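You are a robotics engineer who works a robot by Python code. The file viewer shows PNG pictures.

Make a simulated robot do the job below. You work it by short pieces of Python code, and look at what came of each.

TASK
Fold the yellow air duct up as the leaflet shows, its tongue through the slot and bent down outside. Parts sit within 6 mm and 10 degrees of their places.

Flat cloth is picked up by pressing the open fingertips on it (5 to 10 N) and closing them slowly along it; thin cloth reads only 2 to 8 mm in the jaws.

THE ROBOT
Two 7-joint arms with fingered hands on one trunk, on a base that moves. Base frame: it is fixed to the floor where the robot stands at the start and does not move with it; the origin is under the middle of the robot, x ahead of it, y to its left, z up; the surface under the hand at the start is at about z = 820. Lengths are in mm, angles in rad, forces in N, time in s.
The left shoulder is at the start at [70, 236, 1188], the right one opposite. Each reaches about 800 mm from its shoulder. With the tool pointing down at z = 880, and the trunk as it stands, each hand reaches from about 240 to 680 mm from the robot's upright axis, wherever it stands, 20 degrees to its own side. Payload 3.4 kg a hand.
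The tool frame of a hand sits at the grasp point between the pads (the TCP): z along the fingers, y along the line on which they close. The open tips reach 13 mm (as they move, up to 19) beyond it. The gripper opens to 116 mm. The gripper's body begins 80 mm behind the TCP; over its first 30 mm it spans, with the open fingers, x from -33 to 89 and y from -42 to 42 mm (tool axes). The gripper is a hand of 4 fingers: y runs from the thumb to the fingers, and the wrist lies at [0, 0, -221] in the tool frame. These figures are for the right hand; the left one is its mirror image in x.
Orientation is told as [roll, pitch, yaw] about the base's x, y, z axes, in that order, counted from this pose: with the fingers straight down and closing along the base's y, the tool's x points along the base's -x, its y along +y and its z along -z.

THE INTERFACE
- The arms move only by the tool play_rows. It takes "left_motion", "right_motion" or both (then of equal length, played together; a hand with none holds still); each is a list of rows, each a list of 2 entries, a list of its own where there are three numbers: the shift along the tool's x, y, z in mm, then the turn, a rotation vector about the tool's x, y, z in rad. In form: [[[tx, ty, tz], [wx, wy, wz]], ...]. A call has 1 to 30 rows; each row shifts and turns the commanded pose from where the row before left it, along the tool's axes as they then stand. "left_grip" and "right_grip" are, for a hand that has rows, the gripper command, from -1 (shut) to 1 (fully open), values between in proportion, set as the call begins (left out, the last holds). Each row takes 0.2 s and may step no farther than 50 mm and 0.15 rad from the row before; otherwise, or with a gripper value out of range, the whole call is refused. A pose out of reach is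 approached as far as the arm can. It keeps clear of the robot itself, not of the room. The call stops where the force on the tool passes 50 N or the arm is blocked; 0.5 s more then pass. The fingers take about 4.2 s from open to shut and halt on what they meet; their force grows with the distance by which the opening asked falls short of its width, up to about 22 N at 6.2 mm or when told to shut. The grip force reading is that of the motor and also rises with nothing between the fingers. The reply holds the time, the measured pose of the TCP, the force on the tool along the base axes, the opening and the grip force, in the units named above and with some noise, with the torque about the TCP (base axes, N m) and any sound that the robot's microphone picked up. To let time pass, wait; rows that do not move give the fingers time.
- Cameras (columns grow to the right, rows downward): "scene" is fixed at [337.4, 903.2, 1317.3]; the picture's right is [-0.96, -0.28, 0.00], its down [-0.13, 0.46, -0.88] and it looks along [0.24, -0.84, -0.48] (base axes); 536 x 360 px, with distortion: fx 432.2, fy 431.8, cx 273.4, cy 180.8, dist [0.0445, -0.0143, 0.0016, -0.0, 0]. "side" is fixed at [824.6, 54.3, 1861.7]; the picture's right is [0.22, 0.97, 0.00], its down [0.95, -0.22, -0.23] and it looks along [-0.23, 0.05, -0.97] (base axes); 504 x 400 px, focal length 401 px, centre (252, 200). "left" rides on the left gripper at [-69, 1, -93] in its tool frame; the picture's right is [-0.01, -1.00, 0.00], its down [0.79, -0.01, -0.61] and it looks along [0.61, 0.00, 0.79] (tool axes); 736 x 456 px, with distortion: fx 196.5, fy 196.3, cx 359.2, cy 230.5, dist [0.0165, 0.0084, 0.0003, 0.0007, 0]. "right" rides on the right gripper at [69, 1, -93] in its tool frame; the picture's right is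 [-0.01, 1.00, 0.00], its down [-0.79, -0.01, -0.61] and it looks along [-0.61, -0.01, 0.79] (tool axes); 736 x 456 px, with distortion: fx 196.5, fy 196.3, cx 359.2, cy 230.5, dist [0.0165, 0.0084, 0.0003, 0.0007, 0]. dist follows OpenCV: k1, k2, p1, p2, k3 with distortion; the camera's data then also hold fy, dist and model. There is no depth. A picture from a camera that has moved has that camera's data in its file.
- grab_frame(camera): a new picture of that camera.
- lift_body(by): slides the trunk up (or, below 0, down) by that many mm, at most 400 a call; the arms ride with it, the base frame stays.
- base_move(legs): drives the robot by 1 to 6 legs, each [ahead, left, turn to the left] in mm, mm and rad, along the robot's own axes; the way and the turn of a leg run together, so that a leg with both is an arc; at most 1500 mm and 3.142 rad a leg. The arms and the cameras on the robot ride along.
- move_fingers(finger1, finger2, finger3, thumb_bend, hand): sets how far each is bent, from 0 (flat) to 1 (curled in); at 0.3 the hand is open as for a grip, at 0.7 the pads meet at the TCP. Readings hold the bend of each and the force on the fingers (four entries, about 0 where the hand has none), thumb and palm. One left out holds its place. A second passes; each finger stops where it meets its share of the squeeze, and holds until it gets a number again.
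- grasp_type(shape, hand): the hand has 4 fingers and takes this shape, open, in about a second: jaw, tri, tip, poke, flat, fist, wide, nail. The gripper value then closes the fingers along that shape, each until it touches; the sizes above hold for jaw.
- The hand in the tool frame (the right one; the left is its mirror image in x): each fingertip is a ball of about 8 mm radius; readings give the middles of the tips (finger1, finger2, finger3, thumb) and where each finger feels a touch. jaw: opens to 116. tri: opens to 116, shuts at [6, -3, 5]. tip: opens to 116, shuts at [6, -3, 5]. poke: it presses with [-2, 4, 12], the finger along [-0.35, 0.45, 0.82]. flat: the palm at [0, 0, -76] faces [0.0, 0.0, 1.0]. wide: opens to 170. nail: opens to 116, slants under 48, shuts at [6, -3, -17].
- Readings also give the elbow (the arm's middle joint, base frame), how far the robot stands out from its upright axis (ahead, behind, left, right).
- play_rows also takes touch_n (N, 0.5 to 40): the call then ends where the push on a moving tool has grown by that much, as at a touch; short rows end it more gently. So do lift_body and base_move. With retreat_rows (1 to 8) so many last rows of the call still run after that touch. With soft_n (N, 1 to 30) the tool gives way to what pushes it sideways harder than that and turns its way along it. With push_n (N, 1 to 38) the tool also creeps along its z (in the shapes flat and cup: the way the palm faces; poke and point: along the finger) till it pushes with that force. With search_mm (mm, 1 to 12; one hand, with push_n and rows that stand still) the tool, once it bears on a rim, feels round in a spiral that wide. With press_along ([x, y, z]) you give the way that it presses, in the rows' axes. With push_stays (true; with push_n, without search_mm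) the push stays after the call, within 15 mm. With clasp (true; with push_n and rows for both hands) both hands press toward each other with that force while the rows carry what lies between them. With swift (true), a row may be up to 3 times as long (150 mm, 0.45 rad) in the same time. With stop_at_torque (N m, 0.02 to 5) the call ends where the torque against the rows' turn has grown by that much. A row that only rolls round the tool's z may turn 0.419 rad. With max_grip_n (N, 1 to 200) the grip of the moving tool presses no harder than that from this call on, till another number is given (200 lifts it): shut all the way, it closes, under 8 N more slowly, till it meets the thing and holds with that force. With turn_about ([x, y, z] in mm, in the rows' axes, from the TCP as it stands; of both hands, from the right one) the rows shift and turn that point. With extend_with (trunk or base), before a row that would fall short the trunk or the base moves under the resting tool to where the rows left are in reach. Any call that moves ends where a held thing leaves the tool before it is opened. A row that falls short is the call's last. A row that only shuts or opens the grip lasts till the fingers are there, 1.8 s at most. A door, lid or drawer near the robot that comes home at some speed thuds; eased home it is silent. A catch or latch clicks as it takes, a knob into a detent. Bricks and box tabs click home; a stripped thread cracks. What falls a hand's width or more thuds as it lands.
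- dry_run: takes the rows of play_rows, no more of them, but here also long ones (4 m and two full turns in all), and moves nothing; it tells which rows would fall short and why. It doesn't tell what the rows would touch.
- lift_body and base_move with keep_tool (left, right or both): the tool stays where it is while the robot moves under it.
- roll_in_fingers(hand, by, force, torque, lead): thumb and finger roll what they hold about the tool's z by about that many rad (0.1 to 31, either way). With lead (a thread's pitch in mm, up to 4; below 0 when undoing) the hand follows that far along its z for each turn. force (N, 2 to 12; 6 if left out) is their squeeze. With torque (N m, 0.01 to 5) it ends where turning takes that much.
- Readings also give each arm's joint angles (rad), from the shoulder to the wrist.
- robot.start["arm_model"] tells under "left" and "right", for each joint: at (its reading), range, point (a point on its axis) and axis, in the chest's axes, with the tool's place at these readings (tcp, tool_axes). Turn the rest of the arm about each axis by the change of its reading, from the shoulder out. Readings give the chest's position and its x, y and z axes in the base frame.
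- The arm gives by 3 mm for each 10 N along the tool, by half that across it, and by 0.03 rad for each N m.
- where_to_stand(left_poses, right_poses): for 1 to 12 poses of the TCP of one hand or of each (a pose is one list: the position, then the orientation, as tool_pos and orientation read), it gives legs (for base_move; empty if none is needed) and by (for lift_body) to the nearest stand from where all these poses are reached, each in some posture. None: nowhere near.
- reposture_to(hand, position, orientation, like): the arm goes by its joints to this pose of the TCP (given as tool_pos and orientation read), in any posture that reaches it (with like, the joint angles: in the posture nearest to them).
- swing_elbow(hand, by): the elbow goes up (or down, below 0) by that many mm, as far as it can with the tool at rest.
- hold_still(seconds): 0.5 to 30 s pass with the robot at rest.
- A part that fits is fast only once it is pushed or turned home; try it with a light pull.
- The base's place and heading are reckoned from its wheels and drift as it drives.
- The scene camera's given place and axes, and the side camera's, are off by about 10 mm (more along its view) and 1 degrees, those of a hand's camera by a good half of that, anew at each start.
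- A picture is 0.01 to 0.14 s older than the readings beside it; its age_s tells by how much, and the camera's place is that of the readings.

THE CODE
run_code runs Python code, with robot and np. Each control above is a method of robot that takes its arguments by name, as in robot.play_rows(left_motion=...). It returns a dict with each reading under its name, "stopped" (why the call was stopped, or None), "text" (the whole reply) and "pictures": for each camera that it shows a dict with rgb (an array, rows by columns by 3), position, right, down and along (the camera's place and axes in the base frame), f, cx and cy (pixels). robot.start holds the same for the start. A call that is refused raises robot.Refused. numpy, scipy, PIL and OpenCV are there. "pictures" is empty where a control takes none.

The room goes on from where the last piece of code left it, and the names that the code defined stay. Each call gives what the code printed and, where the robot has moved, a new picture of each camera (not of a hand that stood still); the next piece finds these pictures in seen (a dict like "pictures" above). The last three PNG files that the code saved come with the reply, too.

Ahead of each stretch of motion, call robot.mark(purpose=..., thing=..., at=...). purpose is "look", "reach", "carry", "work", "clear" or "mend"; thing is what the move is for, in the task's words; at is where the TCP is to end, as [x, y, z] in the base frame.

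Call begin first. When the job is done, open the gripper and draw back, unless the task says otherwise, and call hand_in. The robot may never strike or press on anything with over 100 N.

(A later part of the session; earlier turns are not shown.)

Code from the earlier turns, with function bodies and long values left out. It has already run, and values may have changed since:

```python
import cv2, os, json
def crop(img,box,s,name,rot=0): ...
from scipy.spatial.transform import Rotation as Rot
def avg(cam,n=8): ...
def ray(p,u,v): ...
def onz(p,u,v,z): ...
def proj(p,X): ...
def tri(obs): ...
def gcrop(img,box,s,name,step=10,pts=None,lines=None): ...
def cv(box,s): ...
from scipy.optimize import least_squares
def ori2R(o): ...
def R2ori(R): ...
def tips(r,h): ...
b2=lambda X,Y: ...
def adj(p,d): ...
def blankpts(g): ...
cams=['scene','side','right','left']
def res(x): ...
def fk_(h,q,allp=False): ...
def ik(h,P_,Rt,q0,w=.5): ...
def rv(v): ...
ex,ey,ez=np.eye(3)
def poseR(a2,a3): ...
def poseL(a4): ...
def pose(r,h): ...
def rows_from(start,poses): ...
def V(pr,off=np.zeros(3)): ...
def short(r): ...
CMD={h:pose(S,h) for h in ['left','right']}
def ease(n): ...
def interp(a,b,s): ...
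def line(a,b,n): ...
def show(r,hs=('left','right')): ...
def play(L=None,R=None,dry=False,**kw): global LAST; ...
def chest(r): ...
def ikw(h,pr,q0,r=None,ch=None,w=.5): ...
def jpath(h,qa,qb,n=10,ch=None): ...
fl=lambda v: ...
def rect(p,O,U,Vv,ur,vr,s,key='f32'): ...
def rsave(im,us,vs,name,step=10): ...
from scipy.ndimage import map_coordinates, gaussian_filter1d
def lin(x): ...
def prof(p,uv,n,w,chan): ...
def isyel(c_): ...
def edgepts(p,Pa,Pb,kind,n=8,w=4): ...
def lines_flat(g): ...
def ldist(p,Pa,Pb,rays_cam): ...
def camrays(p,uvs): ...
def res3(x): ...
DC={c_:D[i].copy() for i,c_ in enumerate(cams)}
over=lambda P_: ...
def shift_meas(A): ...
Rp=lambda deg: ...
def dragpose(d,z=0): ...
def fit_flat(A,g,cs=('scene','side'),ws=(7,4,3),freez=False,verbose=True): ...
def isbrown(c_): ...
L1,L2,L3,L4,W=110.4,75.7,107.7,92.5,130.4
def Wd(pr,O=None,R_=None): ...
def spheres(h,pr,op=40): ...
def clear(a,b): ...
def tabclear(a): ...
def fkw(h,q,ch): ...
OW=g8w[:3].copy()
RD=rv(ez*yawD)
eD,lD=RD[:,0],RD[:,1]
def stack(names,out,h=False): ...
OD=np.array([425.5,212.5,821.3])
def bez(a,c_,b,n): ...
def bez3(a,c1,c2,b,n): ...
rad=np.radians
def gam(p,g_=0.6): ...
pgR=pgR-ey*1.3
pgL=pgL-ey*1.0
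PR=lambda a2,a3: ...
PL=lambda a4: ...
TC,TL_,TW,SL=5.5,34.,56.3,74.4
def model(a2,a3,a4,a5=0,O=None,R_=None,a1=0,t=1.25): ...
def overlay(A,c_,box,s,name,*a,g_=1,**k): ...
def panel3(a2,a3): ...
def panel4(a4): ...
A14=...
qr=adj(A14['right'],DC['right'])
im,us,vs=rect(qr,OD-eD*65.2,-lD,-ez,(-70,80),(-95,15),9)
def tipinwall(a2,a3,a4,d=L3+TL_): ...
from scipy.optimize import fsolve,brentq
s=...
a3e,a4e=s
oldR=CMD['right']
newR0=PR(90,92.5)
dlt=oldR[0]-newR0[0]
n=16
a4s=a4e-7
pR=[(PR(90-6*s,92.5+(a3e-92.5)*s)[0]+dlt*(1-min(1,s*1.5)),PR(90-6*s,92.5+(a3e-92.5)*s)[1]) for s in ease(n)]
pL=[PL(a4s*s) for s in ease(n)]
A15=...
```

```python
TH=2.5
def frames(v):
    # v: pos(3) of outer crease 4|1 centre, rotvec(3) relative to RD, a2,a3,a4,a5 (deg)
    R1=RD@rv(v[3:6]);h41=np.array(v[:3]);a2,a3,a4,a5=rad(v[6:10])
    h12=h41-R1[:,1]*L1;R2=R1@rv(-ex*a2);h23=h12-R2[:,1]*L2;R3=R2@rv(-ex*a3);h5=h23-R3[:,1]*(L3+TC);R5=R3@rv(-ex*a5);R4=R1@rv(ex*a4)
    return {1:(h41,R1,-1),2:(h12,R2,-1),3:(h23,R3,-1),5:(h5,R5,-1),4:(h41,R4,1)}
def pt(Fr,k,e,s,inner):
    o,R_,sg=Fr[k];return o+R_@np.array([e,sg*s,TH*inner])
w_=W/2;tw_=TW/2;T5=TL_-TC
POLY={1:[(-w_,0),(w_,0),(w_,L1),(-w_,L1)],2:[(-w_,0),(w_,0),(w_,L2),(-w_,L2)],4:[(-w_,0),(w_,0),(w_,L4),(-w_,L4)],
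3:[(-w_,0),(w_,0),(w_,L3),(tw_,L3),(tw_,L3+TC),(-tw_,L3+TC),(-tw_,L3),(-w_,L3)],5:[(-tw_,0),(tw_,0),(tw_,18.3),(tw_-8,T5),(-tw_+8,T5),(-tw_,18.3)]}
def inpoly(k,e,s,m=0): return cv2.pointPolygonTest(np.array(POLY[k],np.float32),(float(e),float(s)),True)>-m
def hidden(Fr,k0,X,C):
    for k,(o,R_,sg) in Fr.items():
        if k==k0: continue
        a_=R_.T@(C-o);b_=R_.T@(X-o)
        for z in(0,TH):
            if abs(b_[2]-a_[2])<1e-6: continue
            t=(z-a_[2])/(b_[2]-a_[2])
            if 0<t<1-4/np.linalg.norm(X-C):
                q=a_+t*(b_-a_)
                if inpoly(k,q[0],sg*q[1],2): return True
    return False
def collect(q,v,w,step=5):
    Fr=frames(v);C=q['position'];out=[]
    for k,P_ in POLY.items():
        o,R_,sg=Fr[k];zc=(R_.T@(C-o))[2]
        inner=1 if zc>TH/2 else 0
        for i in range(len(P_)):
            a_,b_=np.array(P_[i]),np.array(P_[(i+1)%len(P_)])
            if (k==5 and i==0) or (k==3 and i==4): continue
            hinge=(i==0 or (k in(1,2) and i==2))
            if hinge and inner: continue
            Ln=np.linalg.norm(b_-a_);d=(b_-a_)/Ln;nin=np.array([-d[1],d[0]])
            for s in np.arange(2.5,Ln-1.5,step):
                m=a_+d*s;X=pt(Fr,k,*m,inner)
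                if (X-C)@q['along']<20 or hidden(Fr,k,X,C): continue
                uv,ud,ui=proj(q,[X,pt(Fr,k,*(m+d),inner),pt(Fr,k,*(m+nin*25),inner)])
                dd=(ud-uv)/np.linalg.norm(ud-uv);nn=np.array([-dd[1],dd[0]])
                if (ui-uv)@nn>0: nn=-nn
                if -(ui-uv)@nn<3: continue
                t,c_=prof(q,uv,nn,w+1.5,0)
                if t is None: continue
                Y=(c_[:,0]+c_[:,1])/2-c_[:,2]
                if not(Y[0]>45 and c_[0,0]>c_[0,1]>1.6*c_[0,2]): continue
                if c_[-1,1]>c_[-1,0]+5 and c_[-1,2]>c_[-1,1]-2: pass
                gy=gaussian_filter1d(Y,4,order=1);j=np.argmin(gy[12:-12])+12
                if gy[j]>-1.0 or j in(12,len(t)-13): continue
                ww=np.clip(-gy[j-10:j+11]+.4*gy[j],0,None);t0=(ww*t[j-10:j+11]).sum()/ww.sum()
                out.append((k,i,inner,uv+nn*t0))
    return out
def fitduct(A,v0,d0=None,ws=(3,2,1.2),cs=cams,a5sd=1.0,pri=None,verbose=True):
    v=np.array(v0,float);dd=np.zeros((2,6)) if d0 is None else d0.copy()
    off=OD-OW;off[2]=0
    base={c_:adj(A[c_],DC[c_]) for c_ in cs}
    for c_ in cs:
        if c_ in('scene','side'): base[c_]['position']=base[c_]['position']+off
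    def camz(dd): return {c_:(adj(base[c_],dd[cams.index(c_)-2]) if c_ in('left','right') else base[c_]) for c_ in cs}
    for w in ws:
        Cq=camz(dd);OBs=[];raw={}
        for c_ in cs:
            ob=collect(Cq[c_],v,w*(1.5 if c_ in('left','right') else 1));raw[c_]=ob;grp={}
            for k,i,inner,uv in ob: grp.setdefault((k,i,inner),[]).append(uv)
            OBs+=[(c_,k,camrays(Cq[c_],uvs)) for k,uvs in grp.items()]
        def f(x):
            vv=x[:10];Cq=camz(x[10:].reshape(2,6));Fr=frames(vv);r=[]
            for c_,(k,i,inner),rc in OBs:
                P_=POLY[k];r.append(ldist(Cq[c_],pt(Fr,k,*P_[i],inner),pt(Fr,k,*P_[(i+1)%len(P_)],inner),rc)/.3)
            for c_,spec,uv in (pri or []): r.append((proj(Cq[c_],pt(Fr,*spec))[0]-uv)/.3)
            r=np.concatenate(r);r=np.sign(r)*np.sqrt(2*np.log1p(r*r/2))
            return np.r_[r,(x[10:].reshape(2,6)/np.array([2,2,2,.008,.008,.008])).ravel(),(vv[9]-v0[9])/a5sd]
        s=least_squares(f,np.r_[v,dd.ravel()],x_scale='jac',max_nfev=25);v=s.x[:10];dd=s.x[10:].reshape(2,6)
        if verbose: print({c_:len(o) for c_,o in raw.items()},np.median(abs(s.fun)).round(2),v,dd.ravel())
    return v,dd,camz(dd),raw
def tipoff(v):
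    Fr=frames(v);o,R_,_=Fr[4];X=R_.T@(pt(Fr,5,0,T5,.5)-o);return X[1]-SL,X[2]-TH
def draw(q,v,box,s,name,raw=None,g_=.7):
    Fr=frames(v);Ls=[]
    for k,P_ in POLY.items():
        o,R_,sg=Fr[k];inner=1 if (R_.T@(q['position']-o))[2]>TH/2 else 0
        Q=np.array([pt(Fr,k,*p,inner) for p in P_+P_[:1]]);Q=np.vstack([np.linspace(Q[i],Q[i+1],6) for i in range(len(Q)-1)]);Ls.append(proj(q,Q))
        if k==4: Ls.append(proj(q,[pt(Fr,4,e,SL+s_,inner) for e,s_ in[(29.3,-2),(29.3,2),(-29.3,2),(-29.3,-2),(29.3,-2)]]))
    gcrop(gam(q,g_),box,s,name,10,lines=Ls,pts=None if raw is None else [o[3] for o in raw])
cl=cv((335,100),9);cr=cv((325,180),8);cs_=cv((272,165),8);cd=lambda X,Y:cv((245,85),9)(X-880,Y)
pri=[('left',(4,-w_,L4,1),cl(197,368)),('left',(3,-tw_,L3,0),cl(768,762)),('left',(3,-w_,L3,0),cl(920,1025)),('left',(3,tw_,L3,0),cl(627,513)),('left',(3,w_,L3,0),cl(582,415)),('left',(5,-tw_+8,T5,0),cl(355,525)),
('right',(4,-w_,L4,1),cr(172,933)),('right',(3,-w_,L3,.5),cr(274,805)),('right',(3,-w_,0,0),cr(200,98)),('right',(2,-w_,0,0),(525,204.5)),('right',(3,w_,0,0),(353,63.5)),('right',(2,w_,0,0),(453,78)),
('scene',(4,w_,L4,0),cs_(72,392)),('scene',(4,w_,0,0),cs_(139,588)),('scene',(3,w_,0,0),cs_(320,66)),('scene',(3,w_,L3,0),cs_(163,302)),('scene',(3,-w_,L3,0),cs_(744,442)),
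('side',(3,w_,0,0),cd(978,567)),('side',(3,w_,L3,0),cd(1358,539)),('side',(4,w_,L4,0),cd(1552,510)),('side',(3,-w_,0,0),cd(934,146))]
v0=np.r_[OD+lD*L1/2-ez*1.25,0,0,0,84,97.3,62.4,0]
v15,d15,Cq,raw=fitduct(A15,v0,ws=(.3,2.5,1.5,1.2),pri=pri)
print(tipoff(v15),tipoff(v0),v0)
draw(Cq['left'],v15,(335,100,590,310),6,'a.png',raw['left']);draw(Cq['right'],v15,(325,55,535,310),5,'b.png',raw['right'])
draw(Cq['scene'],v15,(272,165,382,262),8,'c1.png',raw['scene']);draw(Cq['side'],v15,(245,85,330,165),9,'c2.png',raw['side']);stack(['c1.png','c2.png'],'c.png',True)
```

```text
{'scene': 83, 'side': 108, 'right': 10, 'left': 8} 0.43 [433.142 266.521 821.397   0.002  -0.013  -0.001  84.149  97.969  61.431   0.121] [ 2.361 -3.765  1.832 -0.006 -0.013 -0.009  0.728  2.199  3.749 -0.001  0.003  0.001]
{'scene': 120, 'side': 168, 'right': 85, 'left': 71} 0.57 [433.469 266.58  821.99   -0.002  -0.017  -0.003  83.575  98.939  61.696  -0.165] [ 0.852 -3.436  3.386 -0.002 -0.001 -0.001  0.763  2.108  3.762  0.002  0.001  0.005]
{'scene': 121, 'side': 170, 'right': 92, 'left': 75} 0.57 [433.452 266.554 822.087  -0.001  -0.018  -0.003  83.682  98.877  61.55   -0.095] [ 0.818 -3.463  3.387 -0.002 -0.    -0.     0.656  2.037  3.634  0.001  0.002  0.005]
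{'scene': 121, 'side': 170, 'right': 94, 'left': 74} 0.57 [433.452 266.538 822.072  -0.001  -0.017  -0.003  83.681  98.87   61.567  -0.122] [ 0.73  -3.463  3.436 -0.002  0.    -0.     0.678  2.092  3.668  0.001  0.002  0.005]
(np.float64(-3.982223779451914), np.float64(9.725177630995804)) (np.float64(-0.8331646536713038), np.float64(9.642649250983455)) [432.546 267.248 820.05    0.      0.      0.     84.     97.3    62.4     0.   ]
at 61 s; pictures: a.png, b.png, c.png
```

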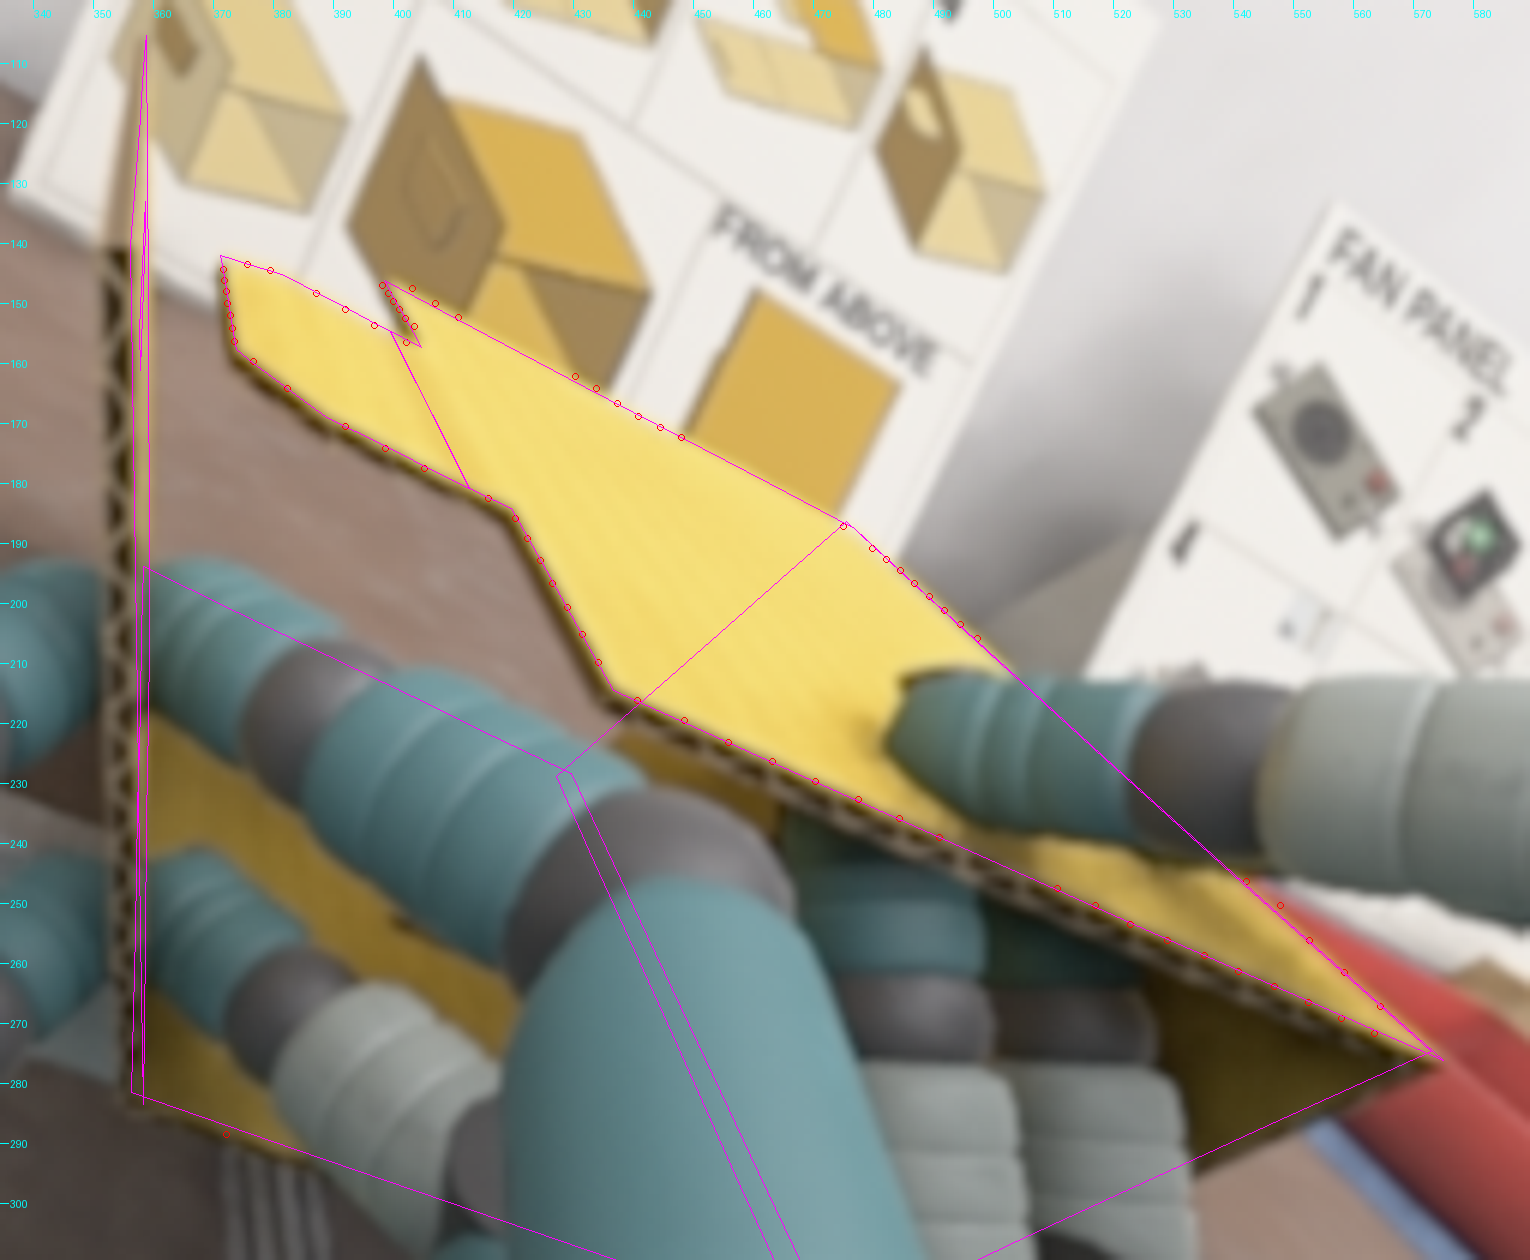

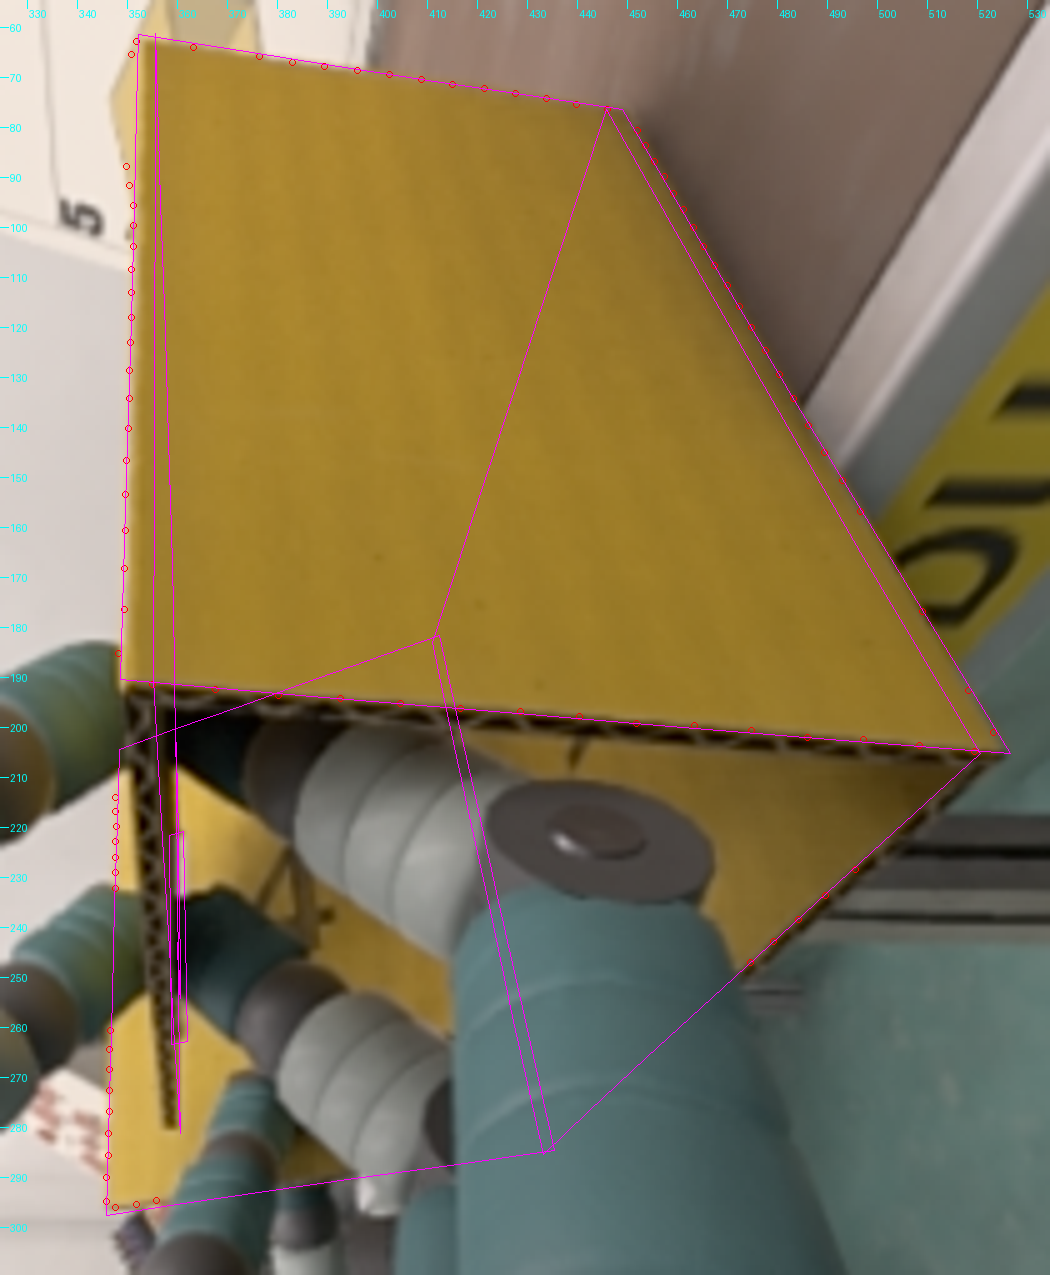

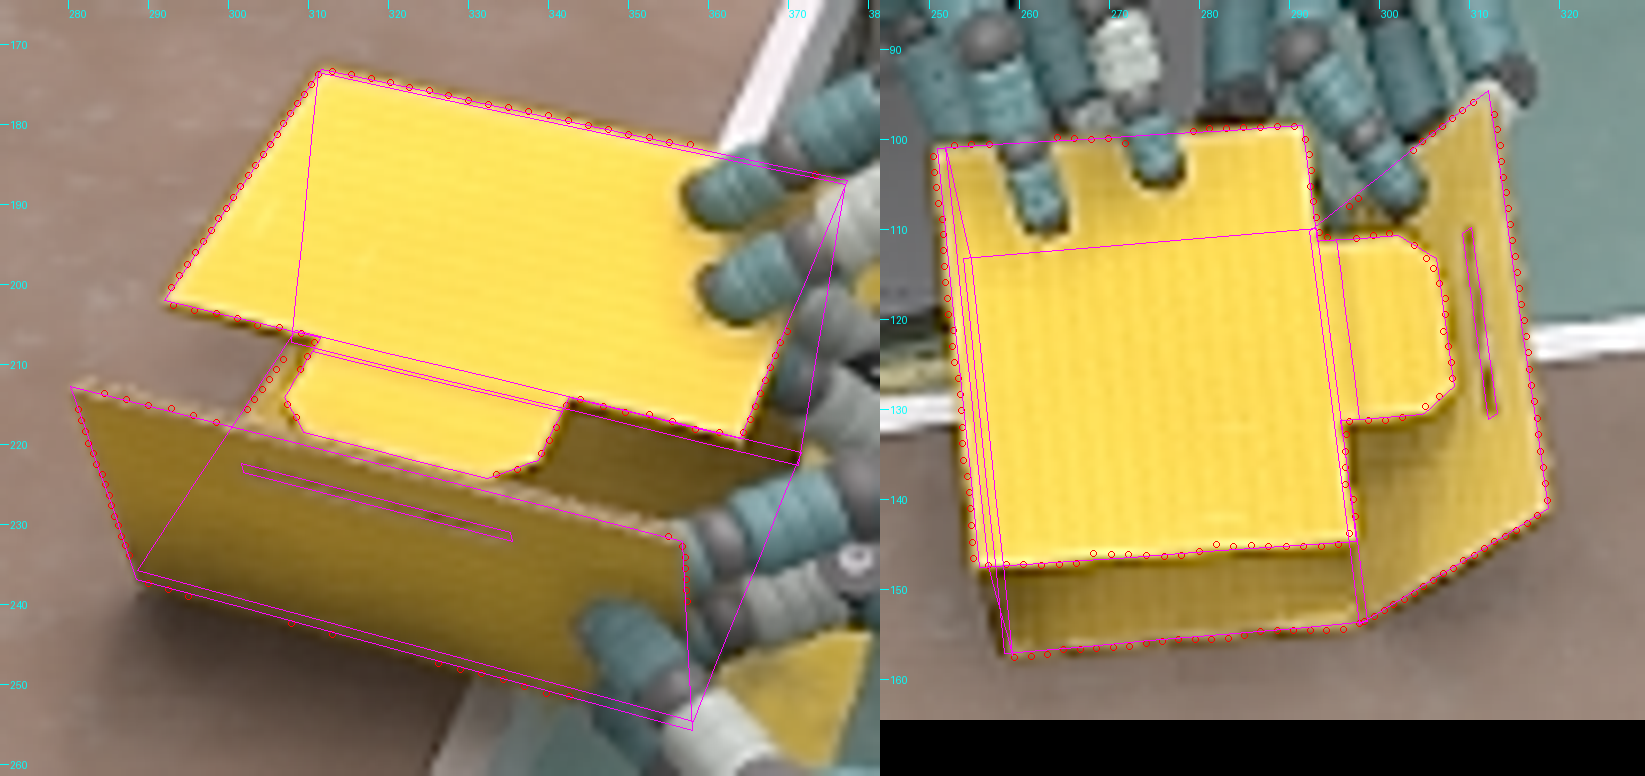

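```python
def setgeo(gv):
    global HQ,L1,L2,L3,L4,SL,POLY
    HQ,c41,c12,c23=gv   # crease height over the outer face; crease places from the slot end
    L4=c41;L1=c12-c41;L2=c23-c12;L3=386.4-c23;SL=L4-18.1;x_=HQ
    POLY={1:[(-w_,-x_),(w_,-x_),(w_,L1+x_),(-w_,L1+x_)],2:[(-w_,-x_),(w_,-x_),(w_,L2+x_),(-w_,L2+x_)],4:[(-w_,-x_),(w_,-x_),(w_,L4),(-w_,L4)],
    3:[(-w_,-x_),(w_,-x_),(w_,L3),(tw_,L3),(tw_,L3+TC),(-tw_,L3+TC),(-tw_,L3),(-w_,L3)],5:[(-tw_,0),(tw_,0),(tw_,18.3),(tw_-8,T5),(-tw_+8,T5),(-tw_,18.3)]}
def frames(v):
    R1=RD@rv(v[3:6]);h41=np.array(v[:3])+R1[:,2]*HQ;a2,a3,a4,a5=rad(v[6:10])
    h12=h41-R1[:,1]*L1;R2=R1@rv(-ex*a2);h23=h12-R2[:,1]*L2;R3=R2@rv(-ex*a3);h5=h23-R3[:,1]*(L3+TC);R5=R3@rv(-ex*a5);R4=R1@rv(ex*a4)
    return {k:(o-R_[:,2]*HQ,R_,s) for k,(o,R_,s) in {1:(h41,R1,-1),2:(h12,R2,-1),3:(h23,R3,-1),5:(h5,R5,-1),4:(h41,R4,1)}.items()}
GV0=np.array([1.25,92.55,202.95,278.85]);GV=GV0.copy();setgeo(GV)
def fitduct(A,v0,d0=None,ws=(3,2,1.2),cs=cams,a5sd=1.0,pri=None,verbose=True,geo=False):
    global GV
    v=np.array(v0,float);dd=np.zeros((2,6)) if d0 is None else d0.copy();gv=GV.copy()
    off=OD-OW;off[2]=0
    base={c_:adj(A[c_],DC[c_]) for c_ in cs}
    for c_ in cs:
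        if c_ in('scene','side'): base[c_]['position']=base[c_]['position']+off
    def camz(dd): return {c_:(adj(base[c_],dd[cams.index(c_)-2]) if c_ in('left','right') else base[c_]) for c_ in cs}
    for w in ws:
        Cq=camz(dd);OBs=[];raw={};setgeo(gv)
        for c_ in cs:
            ob=collect(Cq[c_],v,w*(1.5 if c_ in('left','right') else 1));raw[c_]=ob;grp={}
            for k,i,inner,uv in ob: grp.setdefault((k,i,inner),[]).append(uv)
            OBs+=[(c_,k,camrays(Cq[c_],uvs)) for k,uvs in grp.items()]
        def f(x):
            if geo: setgeo(x[22:])
            vv=x[:10];Cq=camz(x[10:22].reshape(2,6));Fr=frames(vv);r=[]
            for c_,(k,i,inner),rc in OBs:
                P_=POLY[k];r.append(ldist(Cq[c_],pt(Fr,k,*P_[i],inner),pt(Fr,k,*P_[(i+1)%len(P_)],inner),rc)/.3)
            r=np.concatenate(r);r=np.sign(r)*np.sqrt(2*np.log1p(r*r/2));r2=[]
            for c_,(k,i,inner),uv in (pri or []): r2+=list((proj(Cq[c_],pt(Fr,k,*POLY[k][i],inner))[0]-uv)/.25)
            return np.r_[r,r2,(x[10:22].reshape(2,6)/np.array([2,2,2,.008,.008,.008])).ravel(),(vv[9]-v0[9])/a5sd,((x[22:]-GV0)/np.array([1,.3,.3,.3]) if geo else [])]
        s=least_squares(f,np.r_[v,dd.ravel(),gv if geo else []],x_scale='jac',max_nfev=25);v=s.x[:10];dd=s.x[10:22].reshape(2,6)
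        if geo: gv=s.x[22:]
        setgeo(gv)
    if verbose: print({c_:len(o) for c_,o in raw.items()},np.median(abs(s.fun)).round(2),v,dd.ravel(),gv)
    if geo: GV=gv
    return v,dd,camz(dd),raw
pri=[('left',(4,3,1),cl(197,368)),('left',(4,3,0),cl(155,368)),('left',(3,7,0),cl(920,1025)),('right',(4,3,1),cr(172,933)),('right',(3,7,.5),cr(274,805))]
v15,d15,Cq,raw=fitduct(A15,v15,d15*.5,ws=(2.5,1.5,1.2,1.2),pri=pri,geo=True)
print(tipoff(v15))
draw(Cq['left'],v15,(335,100,590,310),6,'a.png',raw['left']);draw(Cq['right'],v15,(325,180,425,310),9,'b.png',raw['right'])
draw(Cq['scene'],v15,(272,165,382,262),8,'c1.png',raw['scene']);draw(Cq['side'],v15,(245,85,330,165),9,'c2.png',raw['side']);stack(['c1.png','c2.png'],'c.png',True)
```

```text
{'scene': 123, 'side': 172, 'right': 96, 'left': 78} 0.45 [433.347 266.153 821.577   0.011  -0.017  -0.003  84.074  98.855  61.133   0.295] [ 1.153 -4.256  0.529 -0.008 -0.002  0.005  0.469  1.954  2.495  0.001 -0.     0.007] [  0.914  92.897 202.778 278.173]
(np.float64(-4.154146544575411), np.float64(9.553345758836421))
at 61 s; pictures: a.png, b.png, c.png
```

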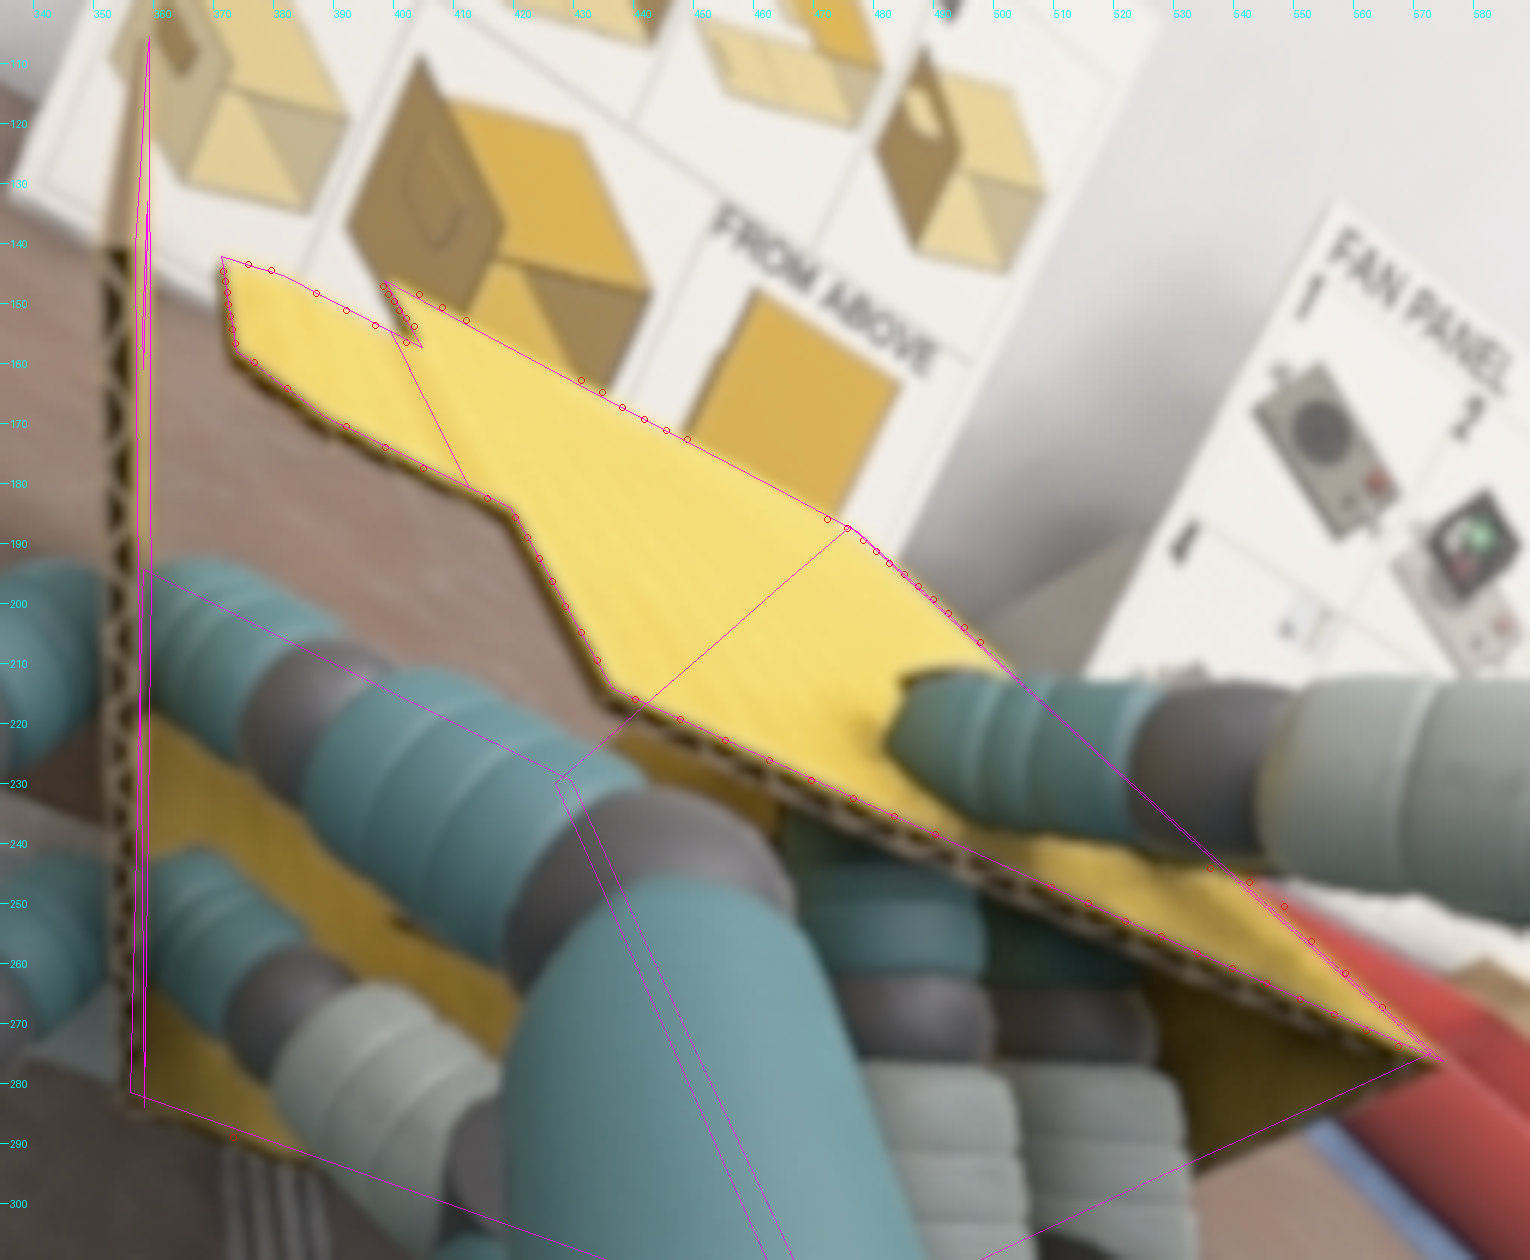

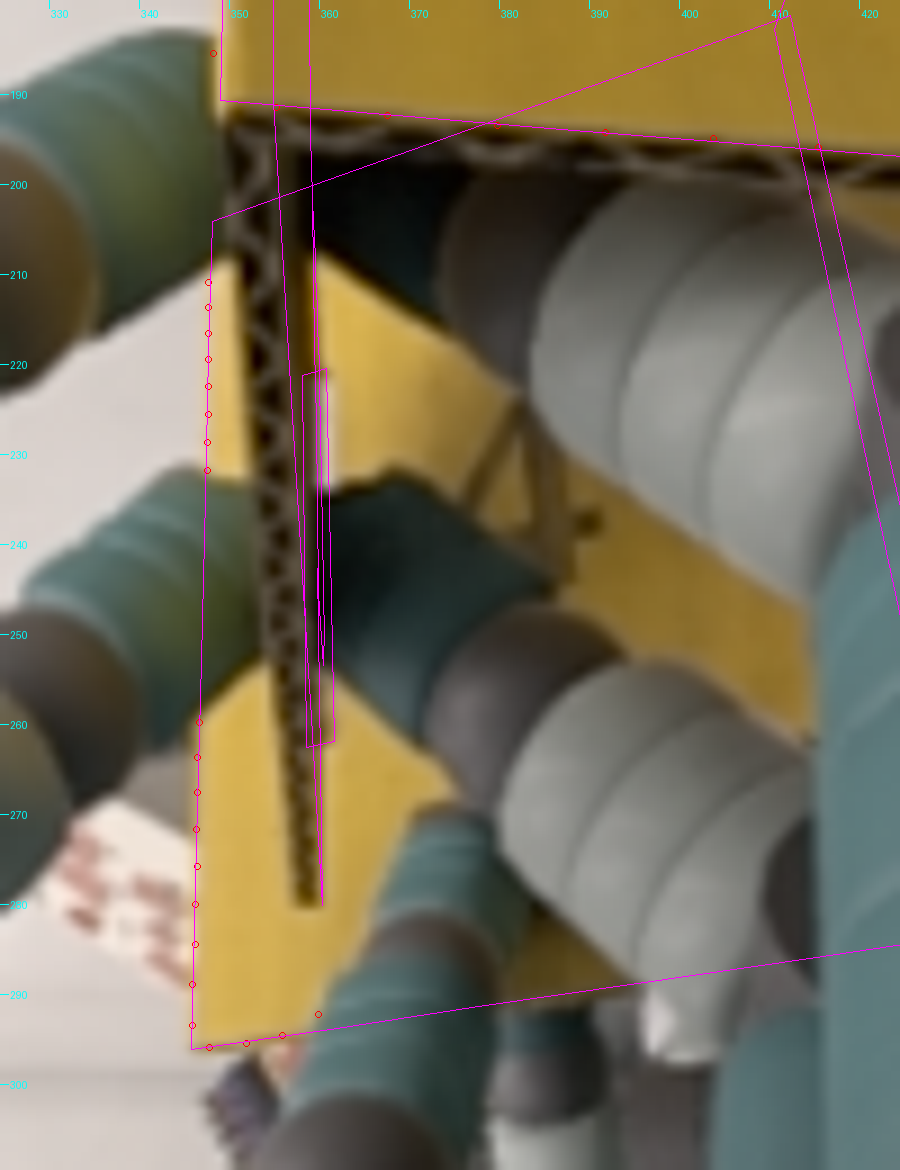

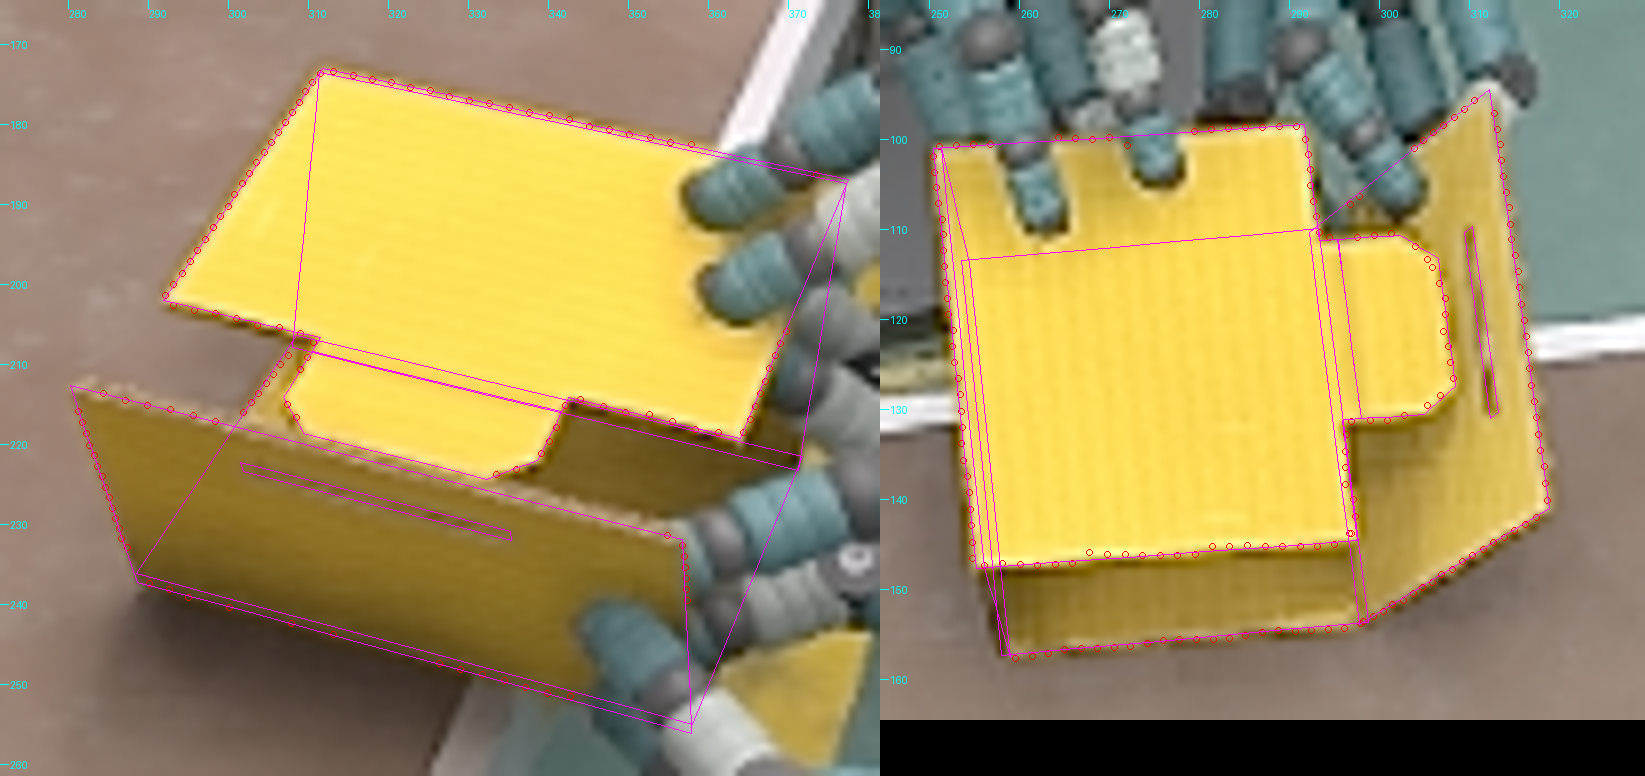

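```python
GV=np.array([1.2,92.9,202.9,278.1]);setgeo(GV);HH=0
pgR=pgR-ey*0.6;pgL=pgL+ey*.2
s=fsolve(lambda v:tipinwall(84,*v,d=L3+TL_)-[SL,1.7],[97,70]);a3e,a4e=s;print(s)
def blend(h,fn,n):
    cur=CMD[h];z0=fn(0);dp=cur[0]-z0[0];dw=Rot.from_matrix(cur[1]@z0[1].T).as_rotvec()
    return [(fn(s)[0]+dp*(1-s),rv(dw*(1-s))@fn(s)[1]) for s in ease(n)]
pL=line(CMD['left'],PL(a4e-2.5),4);pR=line(CMD['right'],PR(84,a3e),4)
print((pL[-1][0]-CMD['left'][0])@RD,(pR[-1][0]-CMD['right'][0])@RD)
r=play(L=pL+pL[-1:]*2,R=pR+pR[-1:]*2);r16=r
def look(v,d,ws=(3,2,1.2,1.2),a5sd=1.,**k):
    A={c:avg(c,10) for c in cams}
    v,d,Cq,raw=fitduct(A,v,d,ws=ws,a5sd=a5sd,**k);print('tip (along, gap)',tipoff(v))
    draw(Cq['left'],v,(335,120,445,230),7,'a1.png',raw['left']);gcrop(gam(A['left'],.7),(335,120,445,230),7,'a2.png',10);stack(['a1.png','a2.png'],'a.png',True)
    draw(Cq['right'],v,(335,185,385,305),9,'b1.png',raw['right']);gcrop(gam(A['right'],.6),(335,185,385,305),9,'b2.png',10);stack(['b1.png','b2.png'],'b.png',True)
    gcrop(gam(A['scene'],.8),(272,165,382,262),7,'c1.png',10);gcrop(gam(A['side'],.8),(235,50,330,165),6,'c2.png',10);stack(['c1.png','c2.png'],'c.png',True)
    return A,v,d,Cq
vg=v15.copy();vg[7]=97.8;vg[8]=a4e-3.3;vg[9]=0
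A16,v16,d16,Cq=look(vg,d15,pri=pri[:2])
```

```text
[97.632 69.679]
[-0.    -1.654  2.098] [0.    0.876 1.767]
t 62.3 stopped: None {}
left [378.1, 288.2, 853.1] [-1.576, -1.168, 1.45] F [-2.1, -1.0, 1.4] T [-0.14, -0.09, 0.06] open 0.0 gf 22.0 [22.3, 18.9, 22.5, 0.1, 19.4, 0.0] q [-0.082, 0.393, -0.833, 1.6, -1.728, -0.749, -2.262]
right [370.7, 202.1, 894.3] [-1.562, 0.025, 1.789] F [0.8, -0.2, -0.1] T [0.05, 0.01, -0.15] open 1.0 gf 22.0 [21.3, 19.4, 21.1, 0.0, 20.0, 0.0] q [0.25, 0.375, -1.271, 1.648, -1.337, -1.0, -1.365]
{'left_mean force': [-0.73, -0.55, 0.7], 'left_touch': [[-19.0, 2.2, 4.7], [18.8, 1.7, 4.1], [18.6, -1.3, 4.0], [-18.9, -1.4, 4.1]], 'right_mean force': [0.96, -0.21, 0.55], 'right_touch': [[19.8, 0.7, 3.6], [-18.5, 1.4, 3.1], [-18.7, -1.0, 4.7], [19.1, -2.0, 4.0]], "left joints allow a turn about the tool's z of": [0.698, -5.236], "right joints allow a turn about the tool's z of": [4.363, -1.745]}
{'scene': 125, 'side': 172, 'right': 94, 'left': 77} 0.47 [433.537 266.342 821.693   0.014  -0.018  -0.008  84.317  97.916  65.523   0.45 ] [ 0.83  -4.411 -1.694 -0.007 -0.004  0.008 -1.429  1.29   0.954 -0.002  0.003  0.009] [  1.2  92.9 202.9 278.1]
tip (along, gap) (np.float64(-1.743582893371297), np.float64(4.781855453091378))
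at 62 s; pictures: scene, left, side, a.png, b.png, c.png
```

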